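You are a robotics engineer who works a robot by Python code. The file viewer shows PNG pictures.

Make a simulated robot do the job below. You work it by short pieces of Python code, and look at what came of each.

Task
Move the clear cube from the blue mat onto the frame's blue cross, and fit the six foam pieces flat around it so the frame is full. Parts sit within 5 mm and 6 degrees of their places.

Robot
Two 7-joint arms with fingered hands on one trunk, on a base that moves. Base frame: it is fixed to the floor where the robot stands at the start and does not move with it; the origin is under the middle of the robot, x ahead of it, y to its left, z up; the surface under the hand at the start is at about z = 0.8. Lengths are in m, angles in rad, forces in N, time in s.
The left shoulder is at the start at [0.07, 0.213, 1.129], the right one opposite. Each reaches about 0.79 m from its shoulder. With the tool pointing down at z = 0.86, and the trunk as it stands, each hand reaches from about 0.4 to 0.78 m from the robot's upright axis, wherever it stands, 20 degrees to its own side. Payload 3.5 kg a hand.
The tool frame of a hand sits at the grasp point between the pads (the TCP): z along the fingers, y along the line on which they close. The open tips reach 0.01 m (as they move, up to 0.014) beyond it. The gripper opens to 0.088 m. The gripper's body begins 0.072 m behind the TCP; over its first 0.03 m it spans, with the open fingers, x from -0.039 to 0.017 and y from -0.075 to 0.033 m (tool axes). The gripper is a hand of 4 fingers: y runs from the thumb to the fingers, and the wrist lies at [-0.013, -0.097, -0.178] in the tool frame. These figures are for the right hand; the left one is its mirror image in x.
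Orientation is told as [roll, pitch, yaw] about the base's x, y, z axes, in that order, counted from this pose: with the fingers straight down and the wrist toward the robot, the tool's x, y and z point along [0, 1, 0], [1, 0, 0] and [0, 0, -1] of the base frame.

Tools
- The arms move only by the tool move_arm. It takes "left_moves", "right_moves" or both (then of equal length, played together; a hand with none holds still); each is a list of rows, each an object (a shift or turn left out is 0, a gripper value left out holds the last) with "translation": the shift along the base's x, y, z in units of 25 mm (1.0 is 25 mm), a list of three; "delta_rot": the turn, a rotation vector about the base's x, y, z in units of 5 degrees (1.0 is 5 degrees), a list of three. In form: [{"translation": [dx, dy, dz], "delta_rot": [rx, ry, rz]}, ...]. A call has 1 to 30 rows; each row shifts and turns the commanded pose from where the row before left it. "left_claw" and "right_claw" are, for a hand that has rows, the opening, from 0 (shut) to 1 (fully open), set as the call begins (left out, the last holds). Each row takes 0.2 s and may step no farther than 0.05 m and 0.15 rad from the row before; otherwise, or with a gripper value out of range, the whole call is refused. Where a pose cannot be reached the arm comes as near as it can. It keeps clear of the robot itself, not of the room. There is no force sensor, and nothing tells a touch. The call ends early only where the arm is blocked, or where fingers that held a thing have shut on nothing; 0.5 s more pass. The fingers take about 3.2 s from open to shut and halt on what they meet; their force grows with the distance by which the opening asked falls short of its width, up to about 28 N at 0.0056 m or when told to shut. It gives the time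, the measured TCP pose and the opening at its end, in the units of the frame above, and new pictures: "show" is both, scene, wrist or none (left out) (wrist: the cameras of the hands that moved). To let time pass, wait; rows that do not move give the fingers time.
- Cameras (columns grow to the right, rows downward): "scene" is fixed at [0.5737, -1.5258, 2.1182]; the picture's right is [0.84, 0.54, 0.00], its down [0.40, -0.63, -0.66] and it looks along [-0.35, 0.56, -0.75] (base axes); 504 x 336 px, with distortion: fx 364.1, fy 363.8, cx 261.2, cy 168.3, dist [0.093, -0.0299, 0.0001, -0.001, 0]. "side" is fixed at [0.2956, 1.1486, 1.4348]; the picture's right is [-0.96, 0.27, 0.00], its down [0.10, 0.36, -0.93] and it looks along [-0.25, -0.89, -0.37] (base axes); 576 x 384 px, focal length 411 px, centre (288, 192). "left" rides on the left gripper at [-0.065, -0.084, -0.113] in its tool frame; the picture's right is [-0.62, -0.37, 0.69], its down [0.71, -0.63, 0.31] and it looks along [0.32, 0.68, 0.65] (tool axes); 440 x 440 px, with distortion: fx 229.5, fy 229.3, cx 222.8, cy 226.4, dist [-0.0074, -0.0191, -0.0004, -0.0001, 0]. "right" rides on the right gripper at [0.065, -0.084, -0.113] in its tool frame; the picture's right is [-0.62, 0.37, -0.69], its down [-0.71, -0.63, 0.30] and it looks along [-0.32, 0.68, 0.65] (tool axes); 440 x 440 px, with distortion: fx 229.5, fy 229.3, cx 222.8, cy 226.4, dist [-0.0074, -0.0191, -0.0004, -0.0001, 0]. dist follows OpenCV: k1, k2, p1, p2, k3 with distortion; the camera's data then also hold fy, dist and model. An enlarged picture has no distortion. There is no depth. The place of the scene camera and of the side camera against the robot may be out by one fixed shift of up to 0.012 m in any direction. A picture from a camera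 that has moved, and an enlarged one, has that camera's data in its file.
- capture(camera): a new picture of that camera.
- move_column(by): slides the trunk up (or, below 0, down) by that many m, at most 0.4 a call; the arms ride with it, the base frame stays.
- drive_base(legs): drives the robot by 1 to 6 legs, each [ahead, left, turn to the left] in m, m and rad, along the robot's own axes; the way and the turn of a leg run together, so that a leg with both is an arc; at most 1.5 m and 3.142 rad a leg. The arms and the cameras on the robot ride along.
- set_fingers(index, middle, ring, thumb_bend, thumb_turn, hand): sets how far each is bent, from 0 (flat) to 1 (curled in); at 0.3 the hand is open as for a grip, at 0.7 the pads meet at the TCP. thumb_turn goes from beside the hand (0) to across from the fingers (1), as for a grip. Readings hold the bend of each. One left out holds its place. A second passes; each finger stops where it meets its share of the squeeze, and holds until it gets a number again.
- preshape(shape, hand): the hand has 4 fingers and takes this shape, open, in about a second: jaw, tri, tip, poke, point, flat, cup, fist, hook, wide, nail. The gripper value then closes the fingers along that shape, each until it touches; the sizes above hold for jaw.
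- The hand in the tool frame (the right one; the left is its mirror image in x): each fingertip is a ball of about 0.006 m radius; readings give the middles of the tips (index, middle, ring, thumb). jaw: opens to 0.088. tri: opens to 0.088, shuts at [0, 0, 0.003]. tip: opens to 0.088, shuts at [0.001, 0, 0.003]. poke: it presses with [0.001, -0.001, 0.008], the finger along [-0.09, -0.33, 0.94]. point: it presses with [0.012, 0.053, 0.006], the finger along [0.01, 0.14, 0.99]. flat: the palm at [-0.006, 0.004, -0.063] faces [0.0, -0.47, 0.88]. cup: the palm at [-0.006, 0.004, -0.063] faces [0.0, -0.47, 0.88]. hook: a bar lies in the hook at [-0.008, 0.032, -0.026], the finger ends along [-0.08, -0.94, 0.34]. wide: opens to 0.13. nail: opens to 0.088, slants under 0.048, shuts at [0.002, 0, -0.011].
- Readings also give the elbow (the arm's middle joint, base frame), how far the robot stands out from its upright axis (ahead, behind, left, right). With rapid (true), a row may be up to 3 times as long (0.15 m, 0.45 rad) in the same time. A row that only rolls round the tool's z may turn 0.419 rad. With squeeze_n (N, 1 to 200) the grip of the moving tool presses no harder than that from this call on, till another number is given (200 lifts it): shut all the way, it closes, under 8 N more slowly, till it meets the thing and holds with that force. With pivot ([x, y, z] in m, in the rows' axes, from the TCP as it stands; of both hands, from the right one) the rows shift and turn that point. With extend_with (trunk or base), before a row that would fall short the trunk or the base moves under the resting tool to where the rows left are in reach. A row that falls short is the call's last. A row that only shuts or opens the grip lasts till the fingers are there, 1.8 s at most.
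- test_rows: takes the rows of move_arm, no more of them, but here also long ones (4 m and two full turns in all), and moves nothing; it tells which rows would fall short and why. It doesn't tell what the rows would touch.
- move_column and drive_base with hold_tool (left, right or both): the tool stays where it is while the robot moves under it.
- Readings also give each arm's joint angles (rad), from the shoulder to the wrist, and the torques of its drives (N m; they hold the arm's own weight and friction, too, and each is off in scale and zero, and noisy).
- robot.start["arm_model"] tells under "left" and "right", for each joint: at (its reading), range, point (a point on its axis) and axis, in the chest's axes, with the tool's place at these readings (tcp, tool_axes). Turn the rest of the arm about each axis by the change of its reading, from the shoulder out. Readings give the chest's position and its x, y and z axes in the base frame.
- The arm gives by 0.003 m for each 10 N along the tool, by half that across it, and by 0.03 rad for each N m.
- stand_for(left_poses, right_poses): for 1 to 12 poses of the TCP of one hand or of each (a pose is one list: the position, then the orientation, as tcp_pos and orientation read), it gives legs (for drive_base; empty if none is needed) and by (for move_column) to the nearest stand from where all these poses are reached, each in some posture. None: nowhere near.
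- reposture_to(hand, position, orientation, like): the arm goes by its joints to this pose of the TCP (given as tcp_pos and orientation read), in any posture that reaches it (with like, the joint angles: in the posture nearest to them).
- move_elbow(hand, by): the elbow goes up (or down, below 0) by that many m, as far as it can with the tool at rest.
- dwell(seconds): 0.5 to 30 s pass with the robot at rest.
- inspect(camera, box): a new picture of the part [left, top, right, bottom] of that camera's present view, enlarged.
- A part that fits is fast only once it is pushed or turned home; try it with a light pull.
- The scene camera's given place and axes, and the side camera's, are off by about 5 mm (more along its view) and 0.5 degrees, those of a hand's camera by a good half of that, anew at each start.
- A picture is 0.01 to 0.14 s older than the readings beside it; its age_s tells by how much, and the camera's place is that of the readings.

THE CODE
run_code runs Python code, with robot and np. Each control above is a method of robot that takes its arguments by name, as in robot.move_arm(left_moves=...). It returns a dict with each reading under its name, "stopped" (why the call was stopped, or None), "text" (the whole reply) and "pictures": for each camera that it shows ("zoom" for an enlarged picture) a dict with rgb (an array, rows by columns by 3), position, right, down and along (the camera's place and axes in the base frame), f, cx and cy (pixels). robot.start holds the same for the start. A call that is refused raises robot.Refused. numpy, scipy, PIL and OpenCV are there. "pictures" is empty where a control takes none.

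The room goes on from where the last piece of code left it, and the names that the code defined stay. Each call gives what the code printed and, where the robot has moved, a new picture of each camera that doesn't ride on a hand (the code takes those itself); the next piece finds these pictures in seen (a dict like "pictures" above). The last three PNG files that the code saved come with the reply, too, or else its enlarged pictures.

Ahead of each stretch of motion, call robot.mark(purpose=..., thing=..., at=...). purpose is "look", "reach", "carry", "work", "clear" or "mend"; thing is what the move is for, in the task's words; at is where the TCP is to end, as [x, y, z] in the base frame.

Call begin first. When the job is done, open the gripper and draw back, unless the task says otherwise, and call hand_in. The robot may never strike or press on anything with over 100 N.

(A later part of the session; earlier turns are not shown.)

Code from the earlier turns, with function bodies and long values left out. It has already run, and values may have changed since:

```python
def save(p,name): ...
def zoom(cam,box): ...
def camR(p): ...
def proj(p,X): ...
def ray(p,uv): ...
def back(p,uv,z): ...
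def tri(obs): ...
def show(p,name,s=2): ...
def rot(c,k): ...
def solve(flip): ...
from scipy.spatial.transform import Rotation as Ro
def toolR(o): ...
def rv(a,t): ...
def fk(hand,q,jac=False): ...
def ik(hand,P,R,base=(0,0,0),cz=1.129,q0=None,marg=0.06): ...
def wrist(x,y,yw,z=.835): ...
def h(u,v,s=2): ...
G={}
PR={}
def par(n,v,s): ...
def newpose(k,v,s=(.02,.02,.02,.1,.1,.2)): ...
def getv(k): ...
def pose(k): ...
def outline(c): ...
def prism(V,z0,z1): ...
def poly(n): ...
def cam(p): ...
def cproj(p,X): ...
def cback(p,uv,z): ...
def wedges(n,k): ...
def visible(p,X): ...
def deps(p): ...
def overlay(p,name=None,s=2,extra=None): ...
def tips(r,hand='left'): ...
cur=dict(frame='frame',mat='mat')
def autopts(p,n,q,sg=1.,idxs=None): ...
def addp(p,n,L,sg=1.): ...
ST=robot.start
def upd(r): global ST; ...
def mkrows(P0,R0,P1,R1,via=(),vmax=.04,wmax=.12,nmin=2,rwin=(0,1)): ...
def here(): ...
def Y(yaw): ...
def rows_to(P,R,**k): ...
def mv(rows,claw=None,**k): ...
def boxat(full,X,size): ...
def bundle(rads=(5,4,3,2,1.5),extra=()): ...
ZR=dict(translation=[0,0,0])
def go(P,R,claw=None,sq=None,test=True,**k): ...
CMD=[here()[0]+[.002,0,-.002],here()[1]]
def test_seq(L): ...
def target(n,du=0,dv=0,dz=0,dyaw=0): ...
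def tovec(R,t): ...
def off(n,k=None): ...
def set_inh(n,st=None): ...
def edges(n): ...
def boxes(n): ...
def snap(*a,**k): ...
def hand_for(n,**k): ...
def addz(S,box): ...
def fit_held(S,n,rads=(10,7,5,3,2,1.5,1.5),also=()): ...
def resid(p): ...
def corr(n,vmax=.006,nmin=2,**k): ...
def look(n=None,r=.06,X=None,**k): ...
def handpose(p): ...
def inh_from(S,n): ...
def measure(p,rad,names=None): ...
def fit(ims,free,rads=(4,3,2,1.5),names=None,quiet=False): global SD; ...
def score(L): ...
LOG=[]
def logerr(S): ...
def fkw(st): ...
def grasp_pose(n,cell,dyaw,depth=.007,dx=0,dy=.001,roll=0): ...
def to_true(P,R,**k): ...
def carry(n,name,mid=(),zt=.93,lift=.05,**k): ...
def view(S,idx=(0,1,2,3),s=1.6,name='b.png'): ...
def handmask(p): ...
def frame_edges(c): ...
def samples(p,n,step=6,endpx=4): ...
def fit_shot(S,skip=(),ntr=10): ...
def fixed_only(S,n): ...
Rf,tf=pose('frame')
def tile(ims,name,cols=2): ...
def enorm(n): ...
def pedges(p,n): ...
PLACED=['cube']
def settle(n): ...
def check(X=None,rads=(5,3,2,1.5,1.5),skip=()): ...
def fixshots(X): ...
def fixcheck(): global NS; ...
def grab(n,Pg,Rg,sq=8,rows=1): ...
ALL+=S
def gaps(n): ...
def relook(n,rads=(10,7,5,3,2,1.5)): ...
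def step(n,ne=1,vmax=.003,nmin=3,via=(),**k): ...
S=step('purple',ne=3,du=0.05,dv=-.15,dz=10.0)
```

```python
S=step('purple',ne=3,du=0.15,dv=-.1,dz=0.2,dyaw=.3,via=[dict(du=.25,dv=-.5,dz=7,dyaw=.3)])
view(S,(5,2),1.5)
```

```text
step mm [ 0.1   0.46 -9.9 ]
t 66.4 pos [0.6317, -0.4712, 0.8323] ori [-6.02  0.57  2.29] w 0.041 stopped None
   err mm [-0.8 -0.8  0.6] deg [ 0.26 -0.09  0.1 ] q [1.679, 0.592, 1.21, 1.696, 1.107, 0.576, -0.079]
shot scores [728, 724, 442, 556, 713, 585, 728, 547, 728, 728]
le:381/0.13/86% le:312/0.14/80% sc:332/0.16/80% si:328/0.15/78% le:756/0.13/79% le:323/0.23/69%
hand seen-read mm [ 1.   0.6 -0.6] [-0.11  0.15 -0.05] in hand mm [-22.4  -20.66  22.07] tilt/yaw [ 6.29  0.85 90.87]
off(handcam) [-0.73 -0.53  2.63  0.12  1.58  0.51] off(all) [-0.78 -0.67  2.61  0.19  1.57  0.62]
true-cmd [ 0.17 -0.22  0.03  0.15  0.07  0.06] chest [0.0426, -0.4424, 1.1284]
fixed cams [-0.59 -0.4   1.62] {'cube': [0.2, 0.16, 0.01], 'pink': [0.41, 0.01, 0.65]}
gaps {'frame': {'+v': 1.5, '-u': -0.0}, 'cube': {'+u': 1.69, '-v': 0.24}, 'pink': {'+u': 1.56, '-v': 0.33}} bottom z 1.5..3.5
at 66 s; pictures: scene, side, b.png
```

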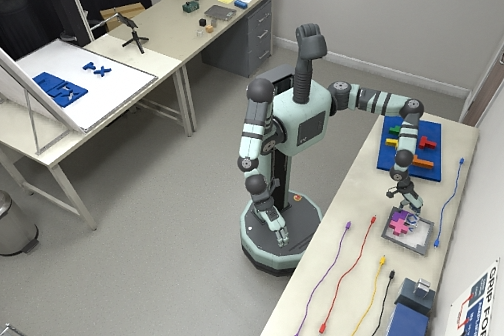

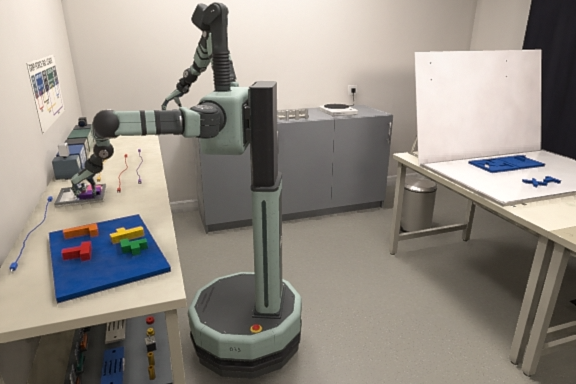

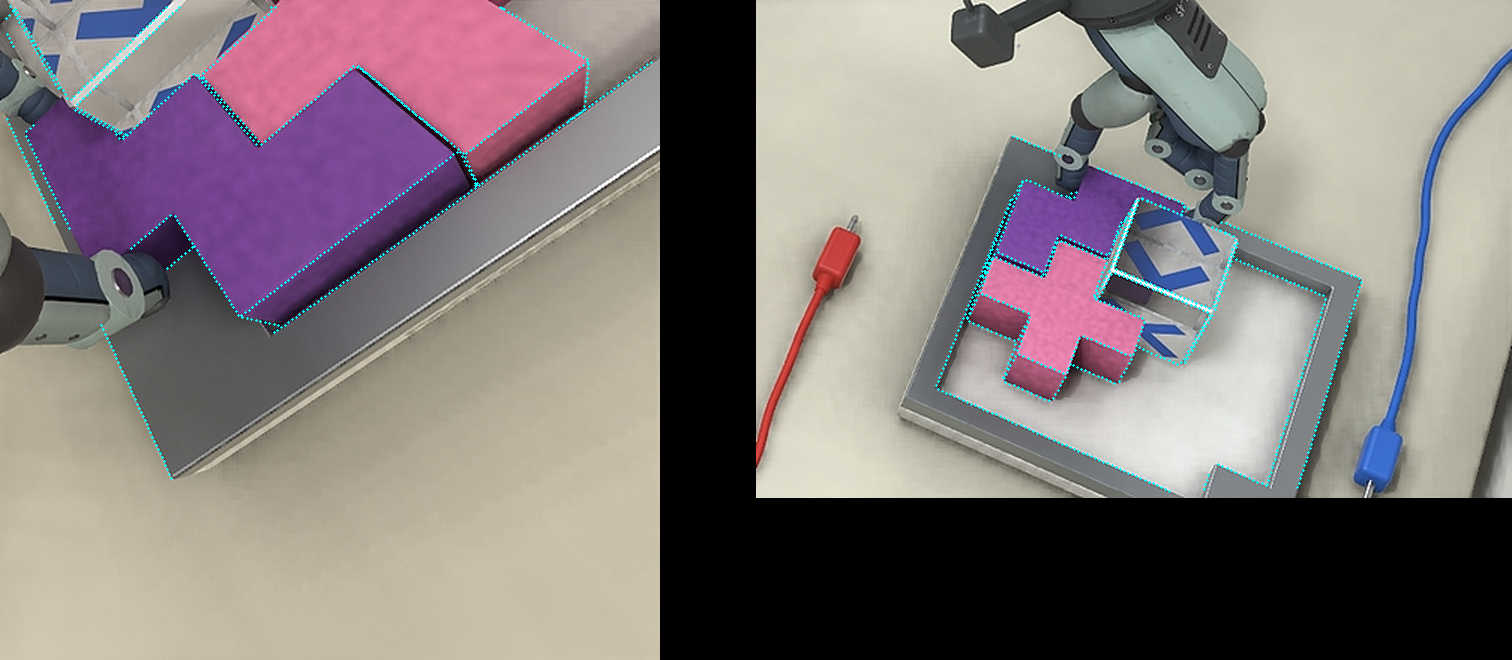

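```python
robot.mark(purpose="clear",thing="purple foam piece",at=(here()[0]+[0,0,.07]).tolist())
mv([ZR],claw=.7);print(ST['left_fingertips'])
def check6(n,S):
    k0=cur[n];k=k0+'f';newpose(k,tovec(*pose(k0)),[.003]*3+[.05]*3)
    for p in S:p['objs'][n]=k
    fit(S,[k],rads=(3,2,1.5,1.5),names=[n]);print('6dof',off(n,k))
    for p in S:p['objs'][n]=k0
PLACED.append('purple');S=check(skip=['purple']);check6('purple',S);view(S,(0,5,2,3),s=1.4)
```

```text
t 67.9 pos [0.6317, -0.4712, 0.8323] ori [-6.02  0.57  2.29] w 0.0636 stopped None
[[0.0004, 0.0361, 0.0033], [0.007, -0.0034, -0.0409], [0.0207, -0.0054, -0.047], [0.0001, -0.0378, 0.0034]]
shot scores [906, 906, 423, 906, 904, 904, 906, 658, 906, 906]
le:430/0.12/86% le:336/0.20/75% sc:346/0.20/80% si:341/0.14/84% le:814/0.14/80% le:368/0.20/74%
cube [ 0.28  0.11 -0.28  0.    0.    0.04]
pink [ 0.46 -0.1  -0.28  0.    0.    0.63]
purple [ 0.56 -0.68 -0.26  0.    0.    0.28]
le:132/0.14/90% le:64/0.23/60% sc:48/0.43/54% si:44/0.34/72% le:149/0.12/97% le:133/0.10/93%
6dof [ 0.72 -0.63 -0.34  0.13 -0.27  0.27]
at 68 s; pictures: scene, side, b.png
```

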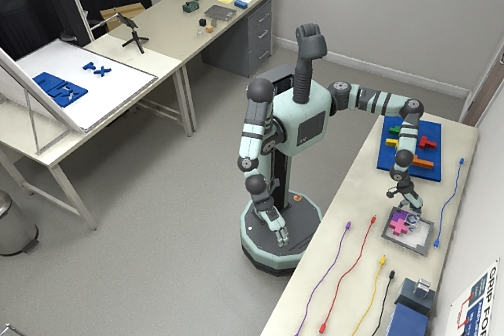

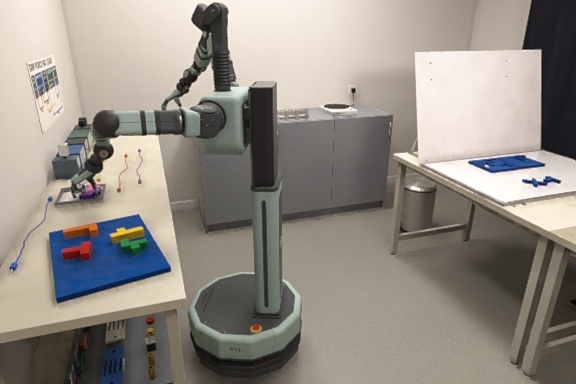

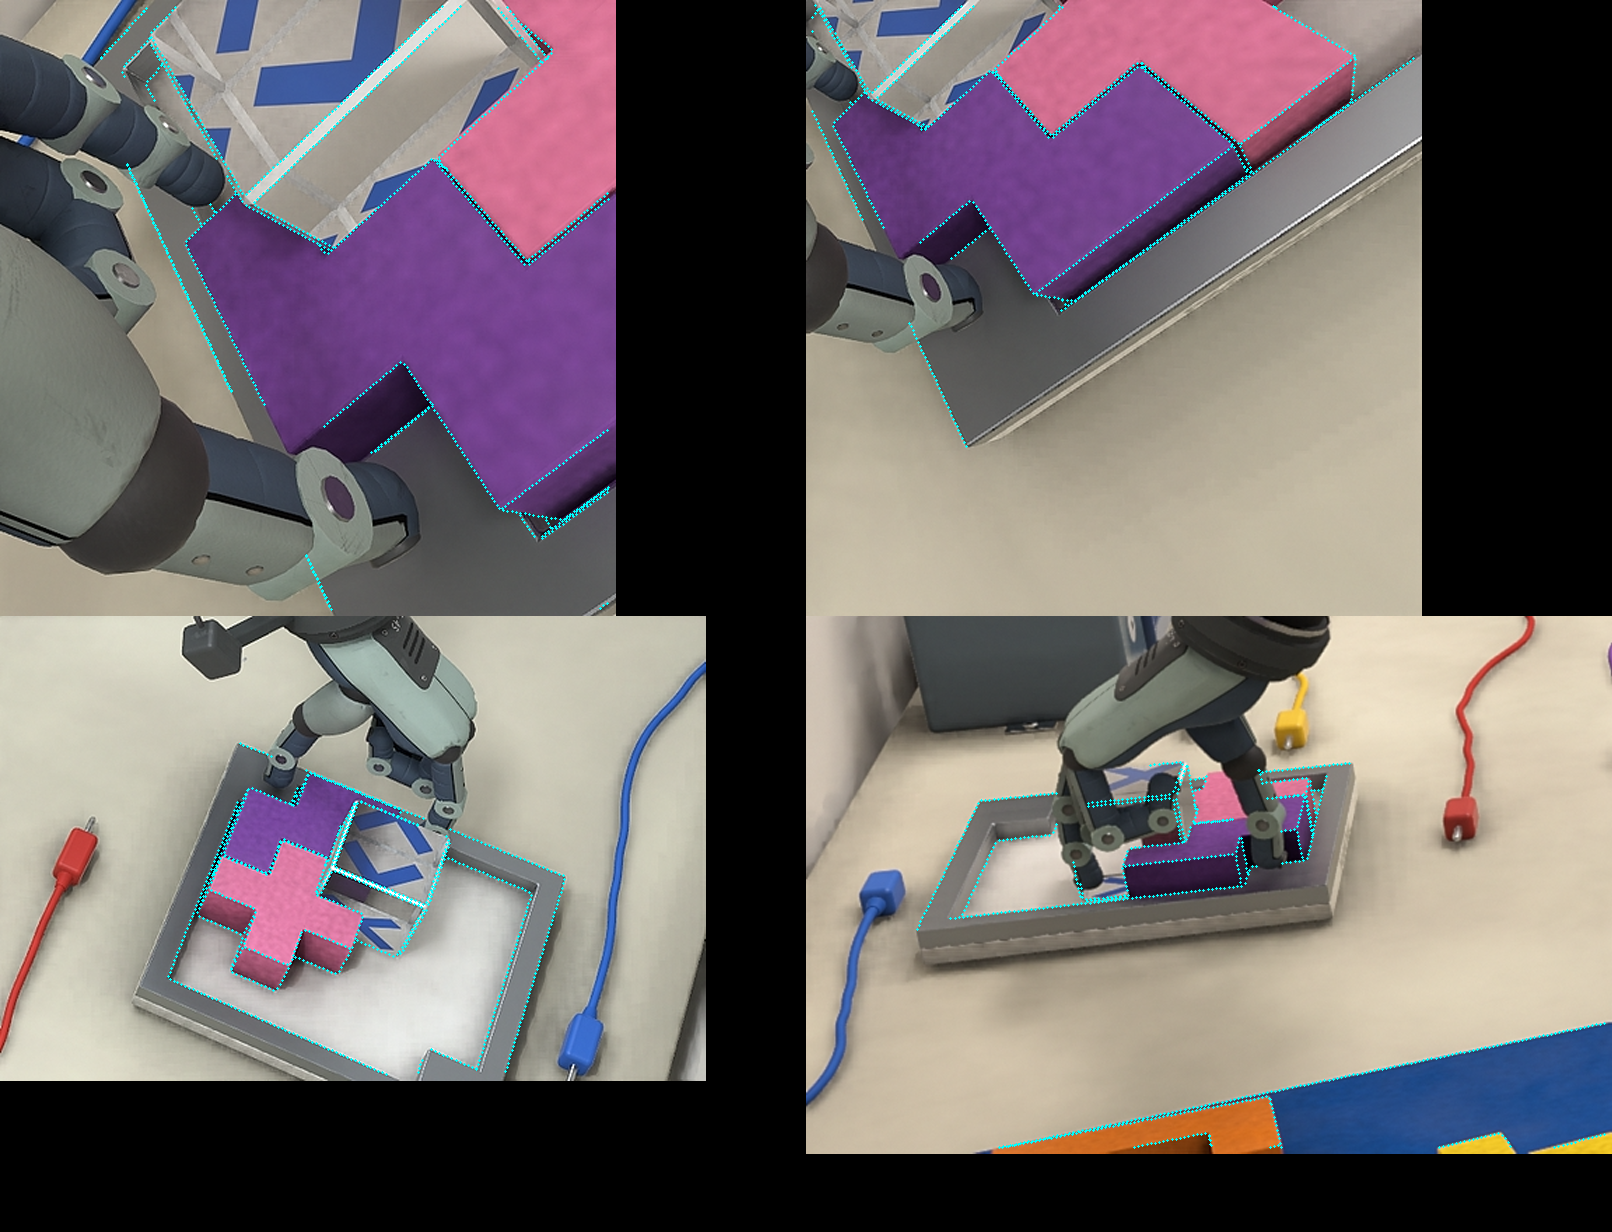

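```python
ALL+=S
def reach(n,name,Pg,Rg,bias=(0,0),shape=None,claw=None,mid=(),hover=.025):
    robot.mark(purpose="reach",thing=name,at=Pg.tolist());c0=CMD[0].copy();b=np.array([*bias,0])
    go(Pg+[0,0,hover],Rg,claw=claw,via=[c0+[0,0,.02]+b*.3,c0+b+[0,0,.06],c0+2*b+[0,0,.10],*mid,Pg+[0,0,.09]],vmax=.042,wmax=.13,rwin=(.2,.92))
    if shape:upd(robot.preshape(shape=shape,hand='left'))
    print(ST['left_fingertips'])
    S=look(X=Pg+[0,0,.01]);fit_shot(S,ntr=4);logerr(S);F=fixcheck()
    tile([overlay(p,s=1.4,extra=tips(ST)) for p in (S[1],F[0],S[2],S[3])],'b.png');return S
Pg,Rg=grasp_pose('orange',(2.15,0),-90,dy=.002)
S=reach('orange','orange foam piece',Pg,Rg,bias=(0,.008),shape='tri')
```

```text
t 72.3 pos [0.6125, -0.1548, 0.861] ori [ -0.23   0.06 -77.81] w 0.0632 stopped None
   err mm [-0.5 -1.8 -0.5] deg [ 0.01  0.24 -0.07] q [1.963, 1.37, 0.967, 1.306, 1.004, -0.679, -2.484]
t 73.2 pos [0.6126, -0.1548, 0.8611] ori [ -0.4    0.   -77.81] w 0.0809 stopped None
[[-0.0068, 0.0488, 0.0033], [0.0082, 0.0432, 0.0044], [0.0207, -0.0054, -0.047], [0.0002, -0.05, 0.001]]
shot scores [656, 656, 656, 656]
true-cmd [-0.55 -0.94  0.27  0.01  0.46 -0.02] chest [0.0415, -0.4393, 1.131]
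sc:371/0.13/85% si:198/0.19/78%
cube [ 0.07  0.2  -0.39  0.    0.    0.14]
pink [ 0.46 -0.19 -0.29  0.    0.    0.56]
purple [ 0.7  -0.48 -0.32  0.    0.    0.6 ]
at 73 s; pictures: scene, side, b.png
```

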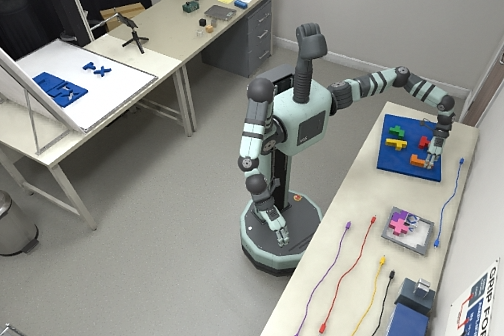

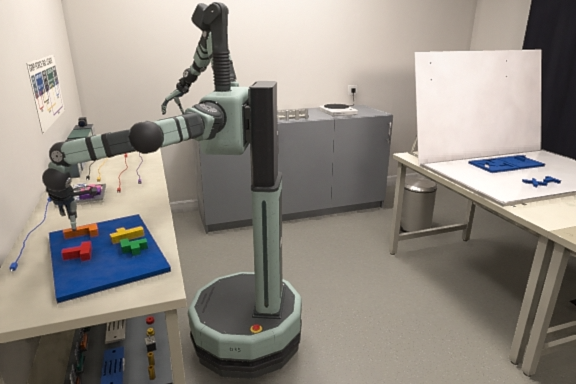

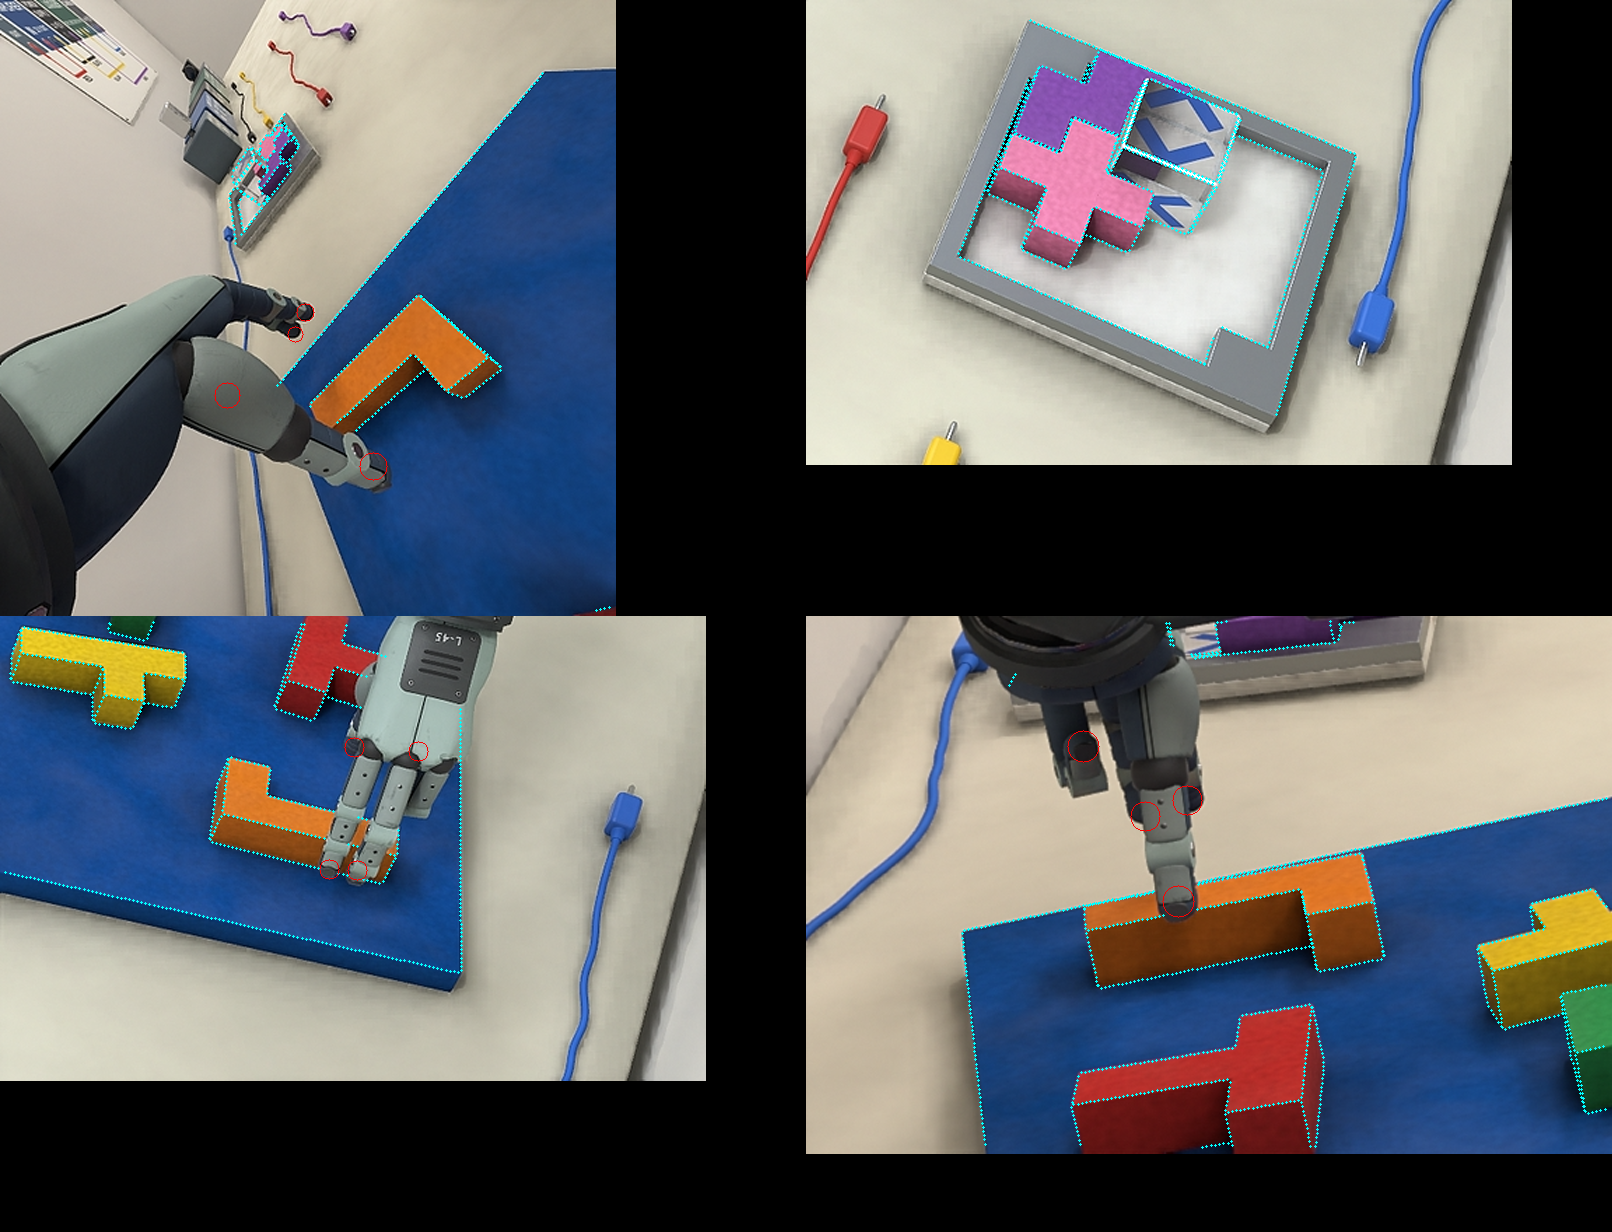

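```python
def grab(n,Pg,Rg,sq=8,rows=1,claw=None):
    to_true(Pg,Rg,vmax=.009,claw=claw)
    mv([ZR]*rows,claw=0,squeeze_n=sq);print(ST['left_fingertips'])
    set_inh(n);S=look(n,rads=(20,14,10,7,5,3,2,1.5));logerr(S)
    tile([overlay(p,s=1.4,extra=tips(ST)) for p in (S[0],S[1],S[2],S[3])],'b.png');return S
Sg=grab('orange',Pg,Rg,sq=9,claw=.6)
```

```text
t 74.7 pos [0.6124, -0.1533, 0.8357] ori [  0.11  -0.29 -77.75] w 0.0533 stopped None
   err mm [-1.2 -1.2 -0.5] deg [-0.24  0.28 -0.03] q [1.817, 1.374, 1.045, 1.292, 0.927, -0.674, -2.489]
t 77.0 pos [0.6125, -0.1533, 0.836] ori [  0.11  -0.29 -77.69] w 0.016 stopped None
[[-0.008, 0.0139, 0.0033], [0.0071, 0.0137, 0.0028], [0.0219, -0.0063, -0.0509], [0.0004, -0.0174, 0.0027]]
shot scores [153, 153, 153, 153, 153, 153, 153, 153, 153, 153]
le:184/0.08/98% le:165/0.09/85% sc:219/0.28/73% si:417/0.20/87% le:198/0.04/90% le:131/0.05/88%
hand seen-read mm [0.6 1.1 0.2] [ 0.09  0.03 -0.06] in hand mm [-22.87  -7.86  19.21] tilt/yaw [-0.16  1.12 88.43]
off(handcam) [-19.07 442.25   6.69   0.89   0.12   8.23] off(all) [-19.2  442.61   7.07   0.92   0.15   8.23]
true-cmd [-0.51 -0.16 -0.04 -0.15  0.32 -0.03] chest [0.0413, -0.4393, 1.1293]
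at 77 s; pictures: scene, side, b.png
```

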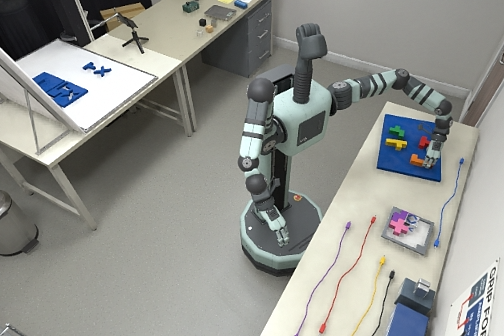

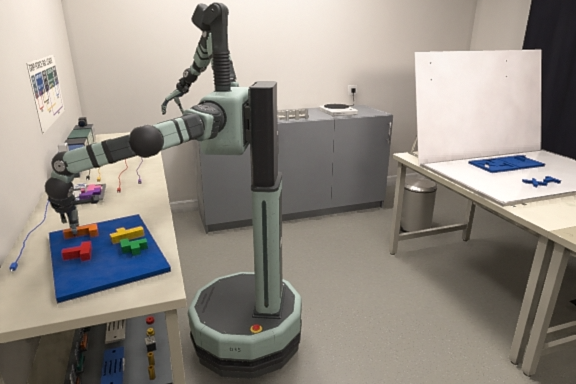

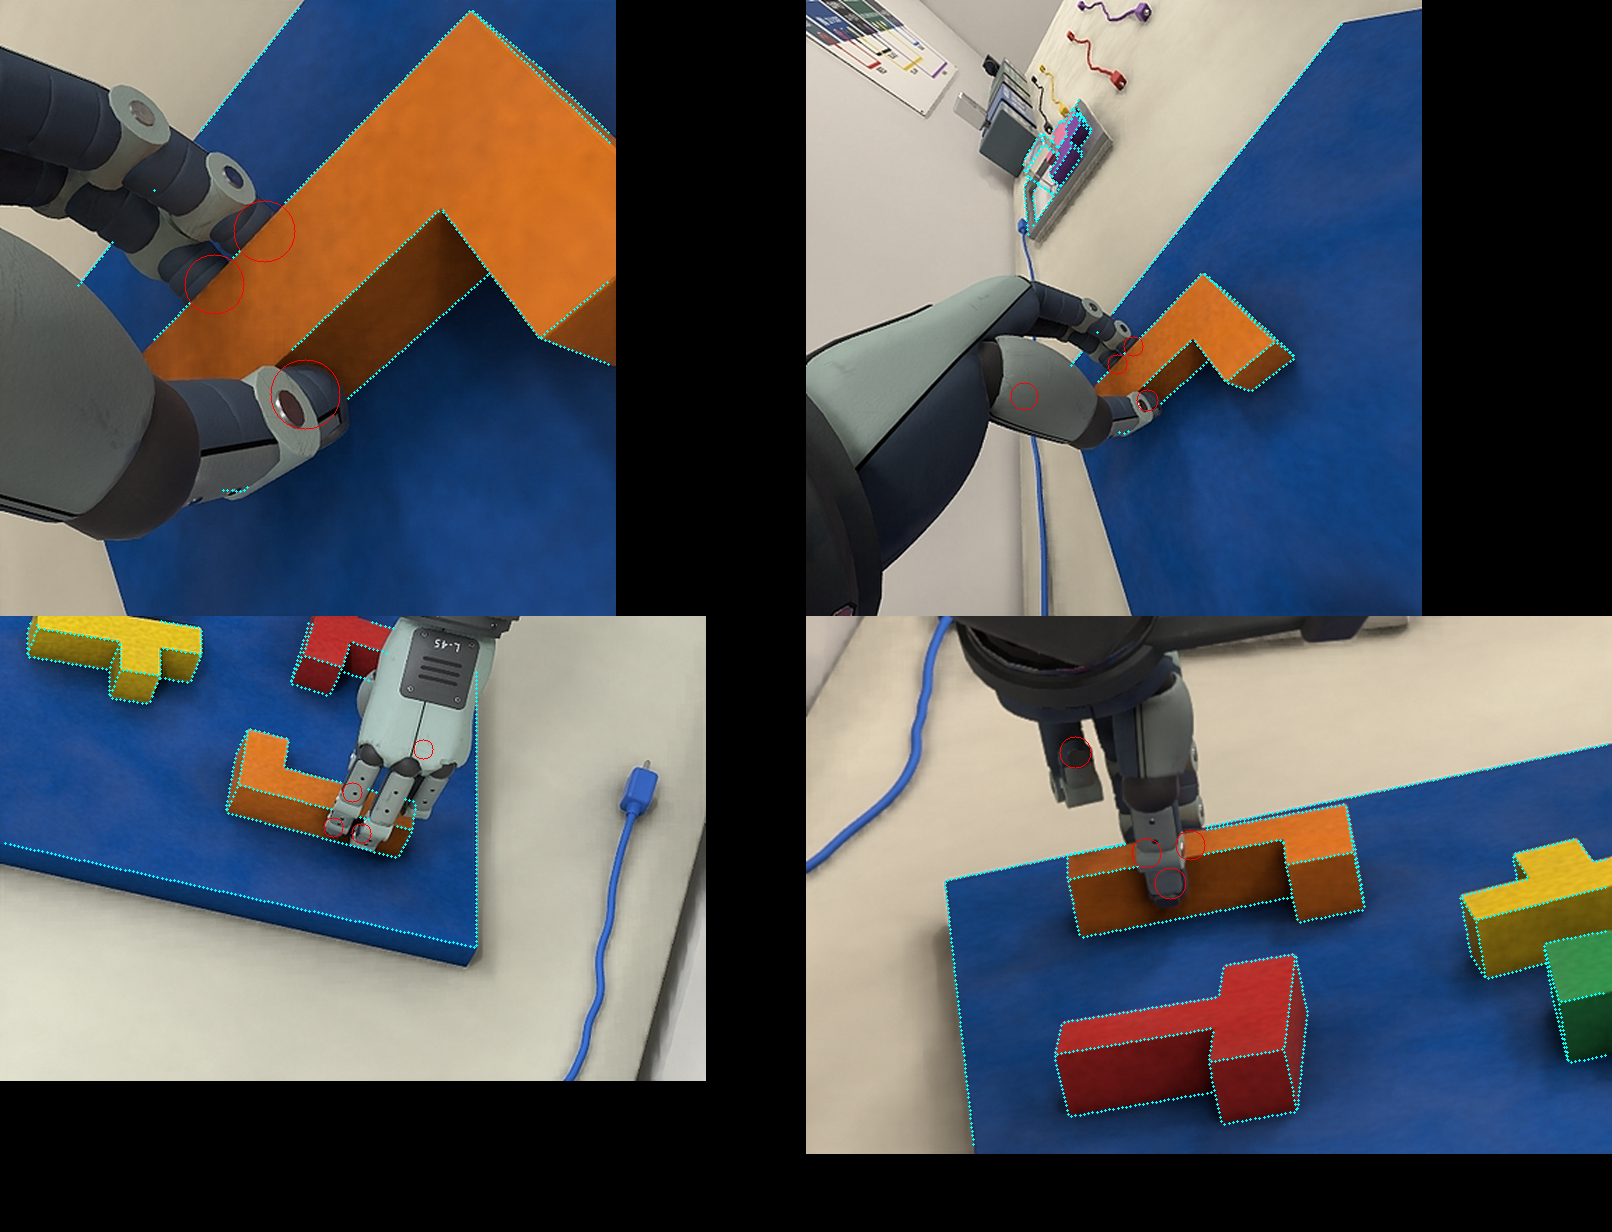

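```python
carry('orange','orange foam piece',du=-3,dv=-4,dz=33)
S=relook('orange',rads=(20,14,10,7,5,3,2,1.5));view(S,s=1.4)
```

```text
t 81.7 pos [0.6479, -0.6005, 0.862] ori [  0.    -1.32 -86.  ] w 0.0159 stopped None
   err mm [ 0.2  0.3 -0.3] deg [-0.21  0.14 -0.02] q [1.625, 0.342, 1.267, 0.993, 0.695, -0.443, -1.827]
shot scores [515, 460, 517, 460, 532, 546, 460, 515, 546, 546]
le:268/0.18/78% le:321/0.16/80% sc:260/0.25/70% si:339/0.21/76% le:456/0.17/68% le:624/0.11/81%
hand seen-read mm [-0.8 -1.4 -0.3] [ 0.03  0.08 -0.04] in hand mm [-23.72  -6.87  19.73] tilt/yaw [-0.12  1.32 90.57]
off(handcam) [-4.45 -6.16 32.13  0.02  0.31  2.08] off(all) [-4.49 -6.09 32.07  0.04  0.19  2.08]
true-cmd [-0.56 -1.06 -0.51 -0.18  0.22 -0.06] chest [0.0403, -0.4414, 1.1291]
fixed cams [-3.94 -5.83 32.14] {'cube': [-0.01, 0.15, 0.01], 'pink': [0.11, -0.01, 0.56], 'purple': [0.89, -0.59, 0.22]}
gaps {'frame': {'-v': -6.19, '-u': -4.32}, 'pink': {'+v': 6.72, '+u': 6.41}} bottom z 31.9..32.2
at 82 s; pictures: scene, side, b.png
```

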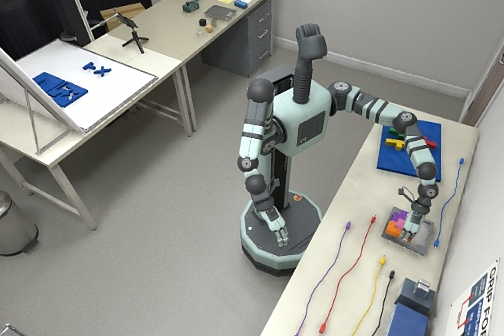

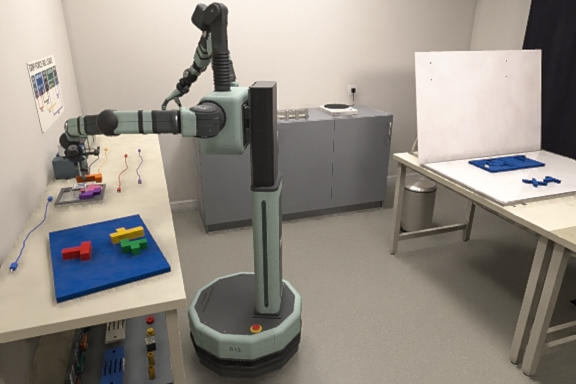

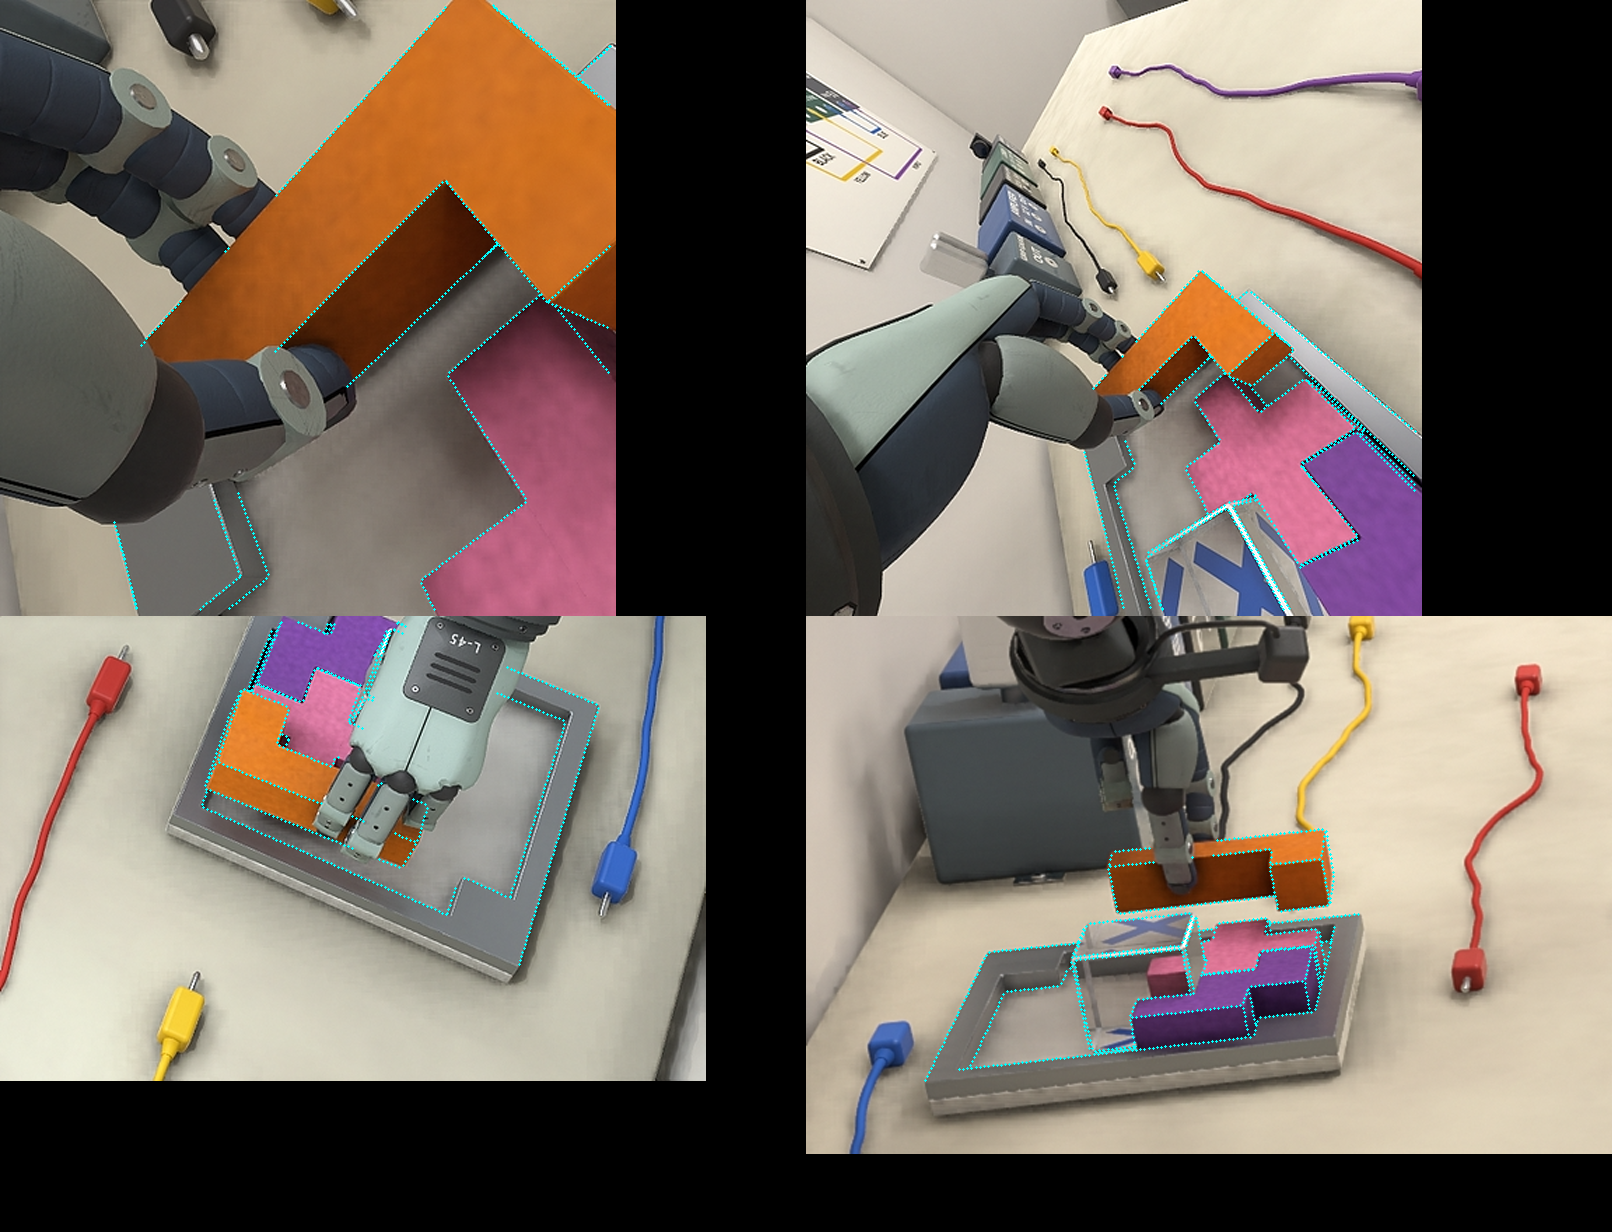

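```python
def polish(S,ks,trial):
    free=list(ks)+[S[0]['shot']];nm=[n for n in G if n.split('.')[0] in free];fit(S,free,rads=(1.5,),quiet=True);best=(score(S),{n:G[n] for n in nm});s0=best[0]
    for k in trial:
        for d in np.r_[np.eye(3),-np.eye(3)][[0,3,1,4,2,5][:6 if PR[k+'.rx'][1]>0 else 4]]*.0007:
            G.update(best[1]);d=S[0]['R0']@d if k==S[0]['shot'] else d
            for a_,x in zip('xyz',d):G[k+'.'+a_]+=x
            fit(S,free,rads=(2,1.5,1.5),quiet=True);sc=score(S)
            if sc>best[0]:best=(sc,{n:G[n] for n in nm})
    G.update(best[1]);fit(S,free,rads=(1.5,));print('polish',round(s0),round(best[0]))
def relook(n,rads=(10,7,5,3,2,1.5)):
    ks=[settle(m) for m in PLACED];S=look(n,rads=rads,also=ks);polish(S,ks+[cur[n]],[cur[n]]);inh_from(S,n);logerr(S)
    print('OFF',off(n),'fixed cams',fixed_only(S,n),{m:off(m)[[0,1,5]].tolist() for m in PLACED});gaps(n);return S
polish(S,[cur[m] for m in PLACED+['orange']],[cur['orange']]);inh_from(S,'orange');print(off('orange'),fixed_only(S,'orange'))
S=step('orange',du=0.1,dv=0.2,dz=11.5,vmax=.004,via=[dict(du=-2,dv=-2.5,dz=24),dict(du=0,dv=0,dz=18)])
view(S,(4,2),1.8)
```

```text
le:268/0.25/73% le:322/0.15/83% sc:265/0.26/74% si:338/0.18/77% le:460/0.20/68% le:637/0.12/84%
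polish 1301 1407
[-4.41 -5.96 32.19  0.09 -0.08  2.26] [-3.84 -5.75 32.16]
step mm [  4.06   5.44 -20.72]
t 83.7 pos [0.6522, -0.5954, 0.8424] ori [ -0.06  -1.15 -88.29] w 0.0159 stopped None
   err mm [ 0.5 -0.   0.9] deg [ 0.06  0.13 -0.05] q [1.593, 0.314, 1.223, 0.92, 0.66, -0.506, -1.878]
shot scores [686, 552, 686, 552, 520, 333, 552, 529, 686, 686]
le:269/0.18/72% le:338/0.15/87% sc:271/0.32/67% si:303/0.19/84% le:481/0.18/64% le:653/0.11/82%
hand seen-read mm [-1.2 -0.9 -0.6] [0.07 0.05 0.05] in hand mm [-23.73  -7.01  19.56] tilt/yaw [-0.05  1.42 90.58]
off(handcam) [-0.07  0.65 12.7   0.51  0.03  0.1 ] off(all) [-0.19  0.5  12.33  0.34  0.15 -0.12]
le:267/0.16/78% le:338/0.15/85% sc:274/0.32/63% si:303/0.19/83% le:490/0.19/64% le:652/0.12/82%
polish 1380 1391
true-cmd [-0.77 -1.1   0.3   0.08  0.19 -0.02] chest [0.0402, -0.4414, 1.129]
OFF [-0.2   0.24 12.32  0.27  0.18 -0.15] fixed cams [ 0.3   0.54 12.39] {'cube': [-0.16, 0.03, 0.02], 'pink': [0.06, -0.05, 0.3], 'purple': [0.25, -0.73, -0.0]}
gaps {'frame': {'-v': 1.35, '-u': 1.01}, 'pink': {'+v': 0.37, '+u': 1.19}} bottom z 12.1..12.6
at 84 s; pictures: scene, side, b.png
```

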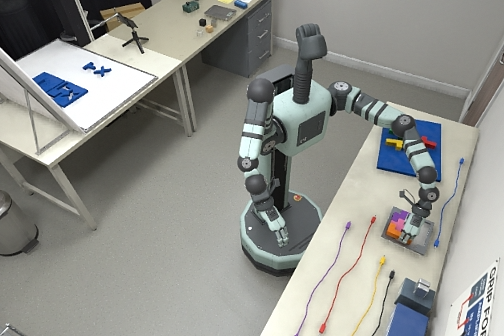

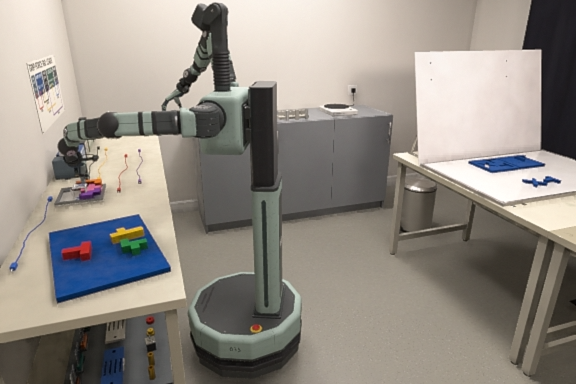

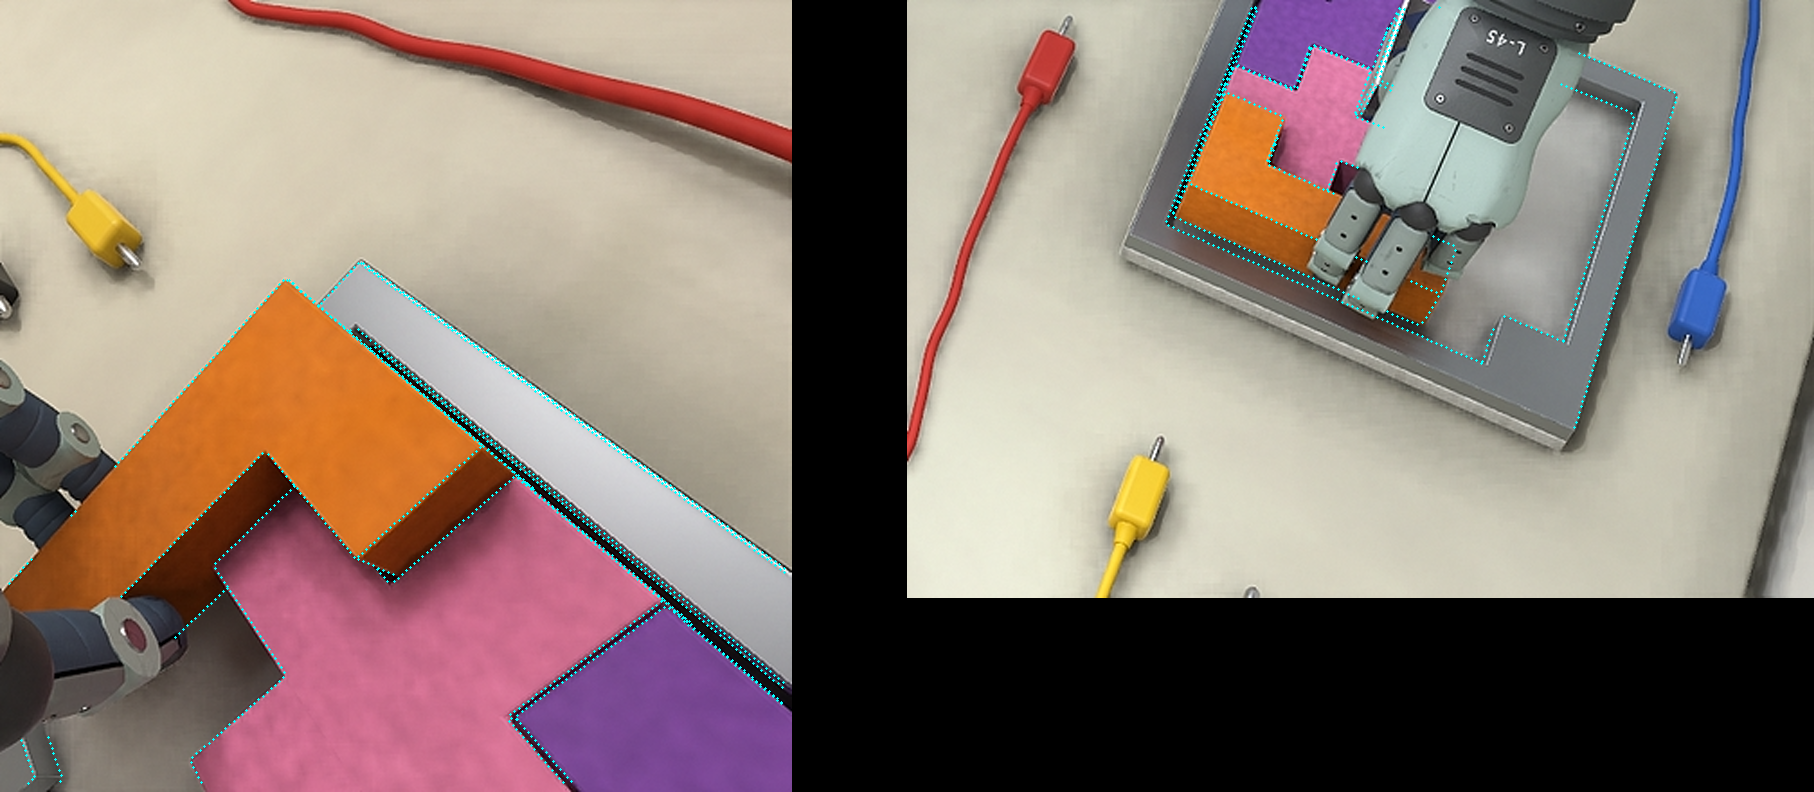

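```python
S=step('orange',du=-.5,dv=-.3,dz=0.1,via=[dict(du=-.2,dv=.2,dz=6)])
view(S,(4,2),1.5)
```

```text
step mm [ -0.32  -0.4  -12.12]
t 85.3 pos [0.6525, -0.5949, 0.829] ori [  0.23  -1.55 -88.18] w 0.0159 stopped None
   err mm [ 1.1  0.9 -0.4] deg [-0.07  0.02 -0.08] q [1.567, 0.316, 1.218, 0.913, 0.63, -0.497, -1.883]
shot scores [805, 805, 805, 805, 790, 400, 612, 603, 805, 805]
le:270/0.14/74% le:337/0.16/81% sc:232/0.25/71% si:286/0.19/78% le:479/0.17/69% le:603/0.10/82%
hand seen-read mm [-1.8 -1.7  0. ] [ 0.09  0.2  -0.05] in hand mm [-23.62  -7.81  18.25] tilt/yaw [ 0.08 -0.17 90.86]
off(handcam) [-0.29  1.07  0.81 -1.61 -0.12  0.2 ] off(all) [-0.28  0.88  0.75 -1.62 -0.09  0.18]
le:300/0.15/74% le:342/0.15/81% sc:250/0.24/74% si:295/0.19/81% le:506/0.18/68% le:625/0.09/81%
polish 1379 1470
true-cmd [-0.68 -0.67 -0.39  0.07  0.24 -0.11] chest [0.0401, -0.4414, 1.129]
OFF [-0.27  0.69  0.    0.73 -0.08  0.19] fixed cams [ 0.02  0.77 -0.19] {'cube': [-0.03, -0.05, 0.09], 'pink': [0.12, 0.02, 0.32], 'purple': [0.22, -0.79, 0.17]}
gaps {'frame': {'-v': 1.82, '-u': 0.89}, 'pink': {'+v': 0.21, '+u': 1.51}} bottom z -0.3..0.4
at 85 s; pictures: scene, side, b.png
```

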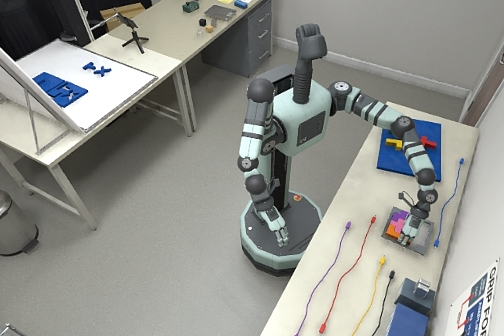

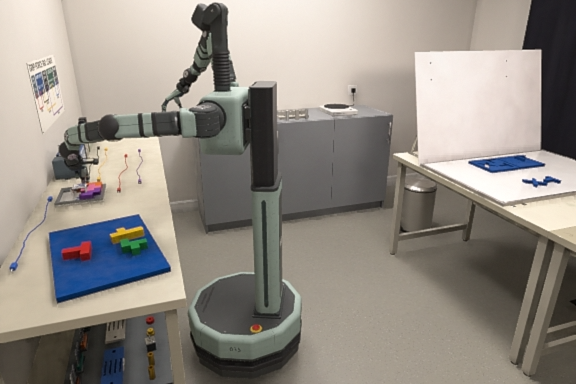

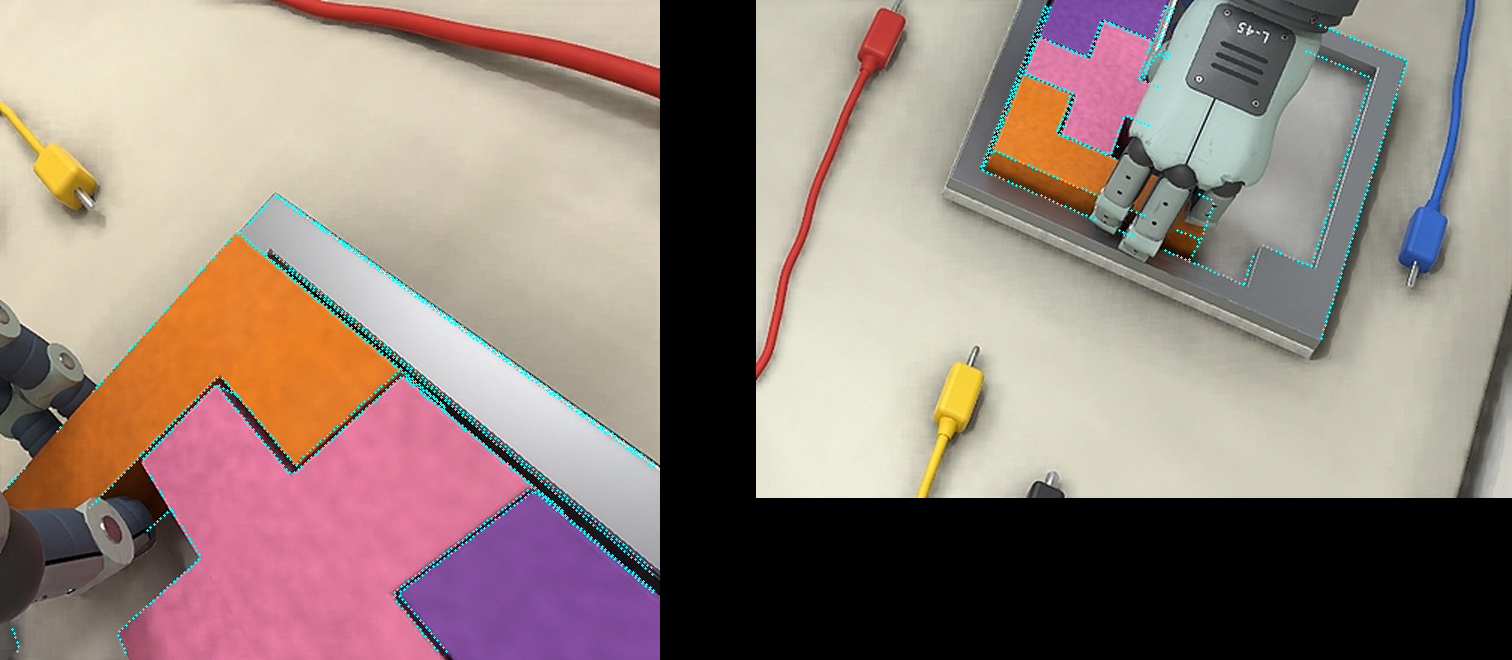

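```python
go(CMD[0]+Rf@[-.0006,-.0013,.0002],CMD[1],nmin=3,test=False)
S=relook('orange');view(S,(4,2),1.5)
```

```text
t 86.0 pos [0.6503, -0.5965, 0.8287] ori [  0.23  -1.55 -88.18] w 0.0159 stopped None
   err mm [-0.6  0.6 -0.9] deg [-0.07  0.02 -0.08] q [1.567, 0.312, 1.218, 0.915, 0.63, -0.496, -1.881]
shot scores [760, 168, 519, 187, 557, 756, 563, 546, 760, 760]
le:216/0.13/83% le:310/0.12/78% sc:189/0.25/71% si:260/0.15/85% le:401/0.12/74% le:551/0.09/84%
hand seen-read mm [-0.1 -1.4  0.6] [ 0.14  0.21 -0.05] in hand mm [-24.59 -10.63  15.8 ] tilt/yaw [-0.09  3.98 90.76]
off(handcam) [-1.79  2.7   3.34  2.73 -0.05  0.15] off(all) [-1.83  2.53  3.44  2.58  0.04  0.08]
le:217/0.13/83% le:309/0.12/78% sc:189/0.24/71% si:261/0.15/85% le:401/0.12/75% le:551/0.09/84%
polish 1275 1275
true-cmd [-0.7  -0.76 -0.29  0.08  0.23 -0.13] chest [0.0402, -0.4415, 1.129]
OFF [-1.84  2.52  3.43  2.58  0.05  0.07] fixed cams [-0.61  1.13  0.88] {'cube': [0.04, -0.13, 0.06], 'pink': [0.16, -0.06, 0.29], 'purple': [0.28, -0.85, 0.18]}
gaps {'frame': {'-v': 3.75, '-u': -0.62}, 'pink': {'+v': -1.74, '+u': 3.04}} bottom z 2.6..4.9
at 86 s; pictures: scene, side, b.png
```

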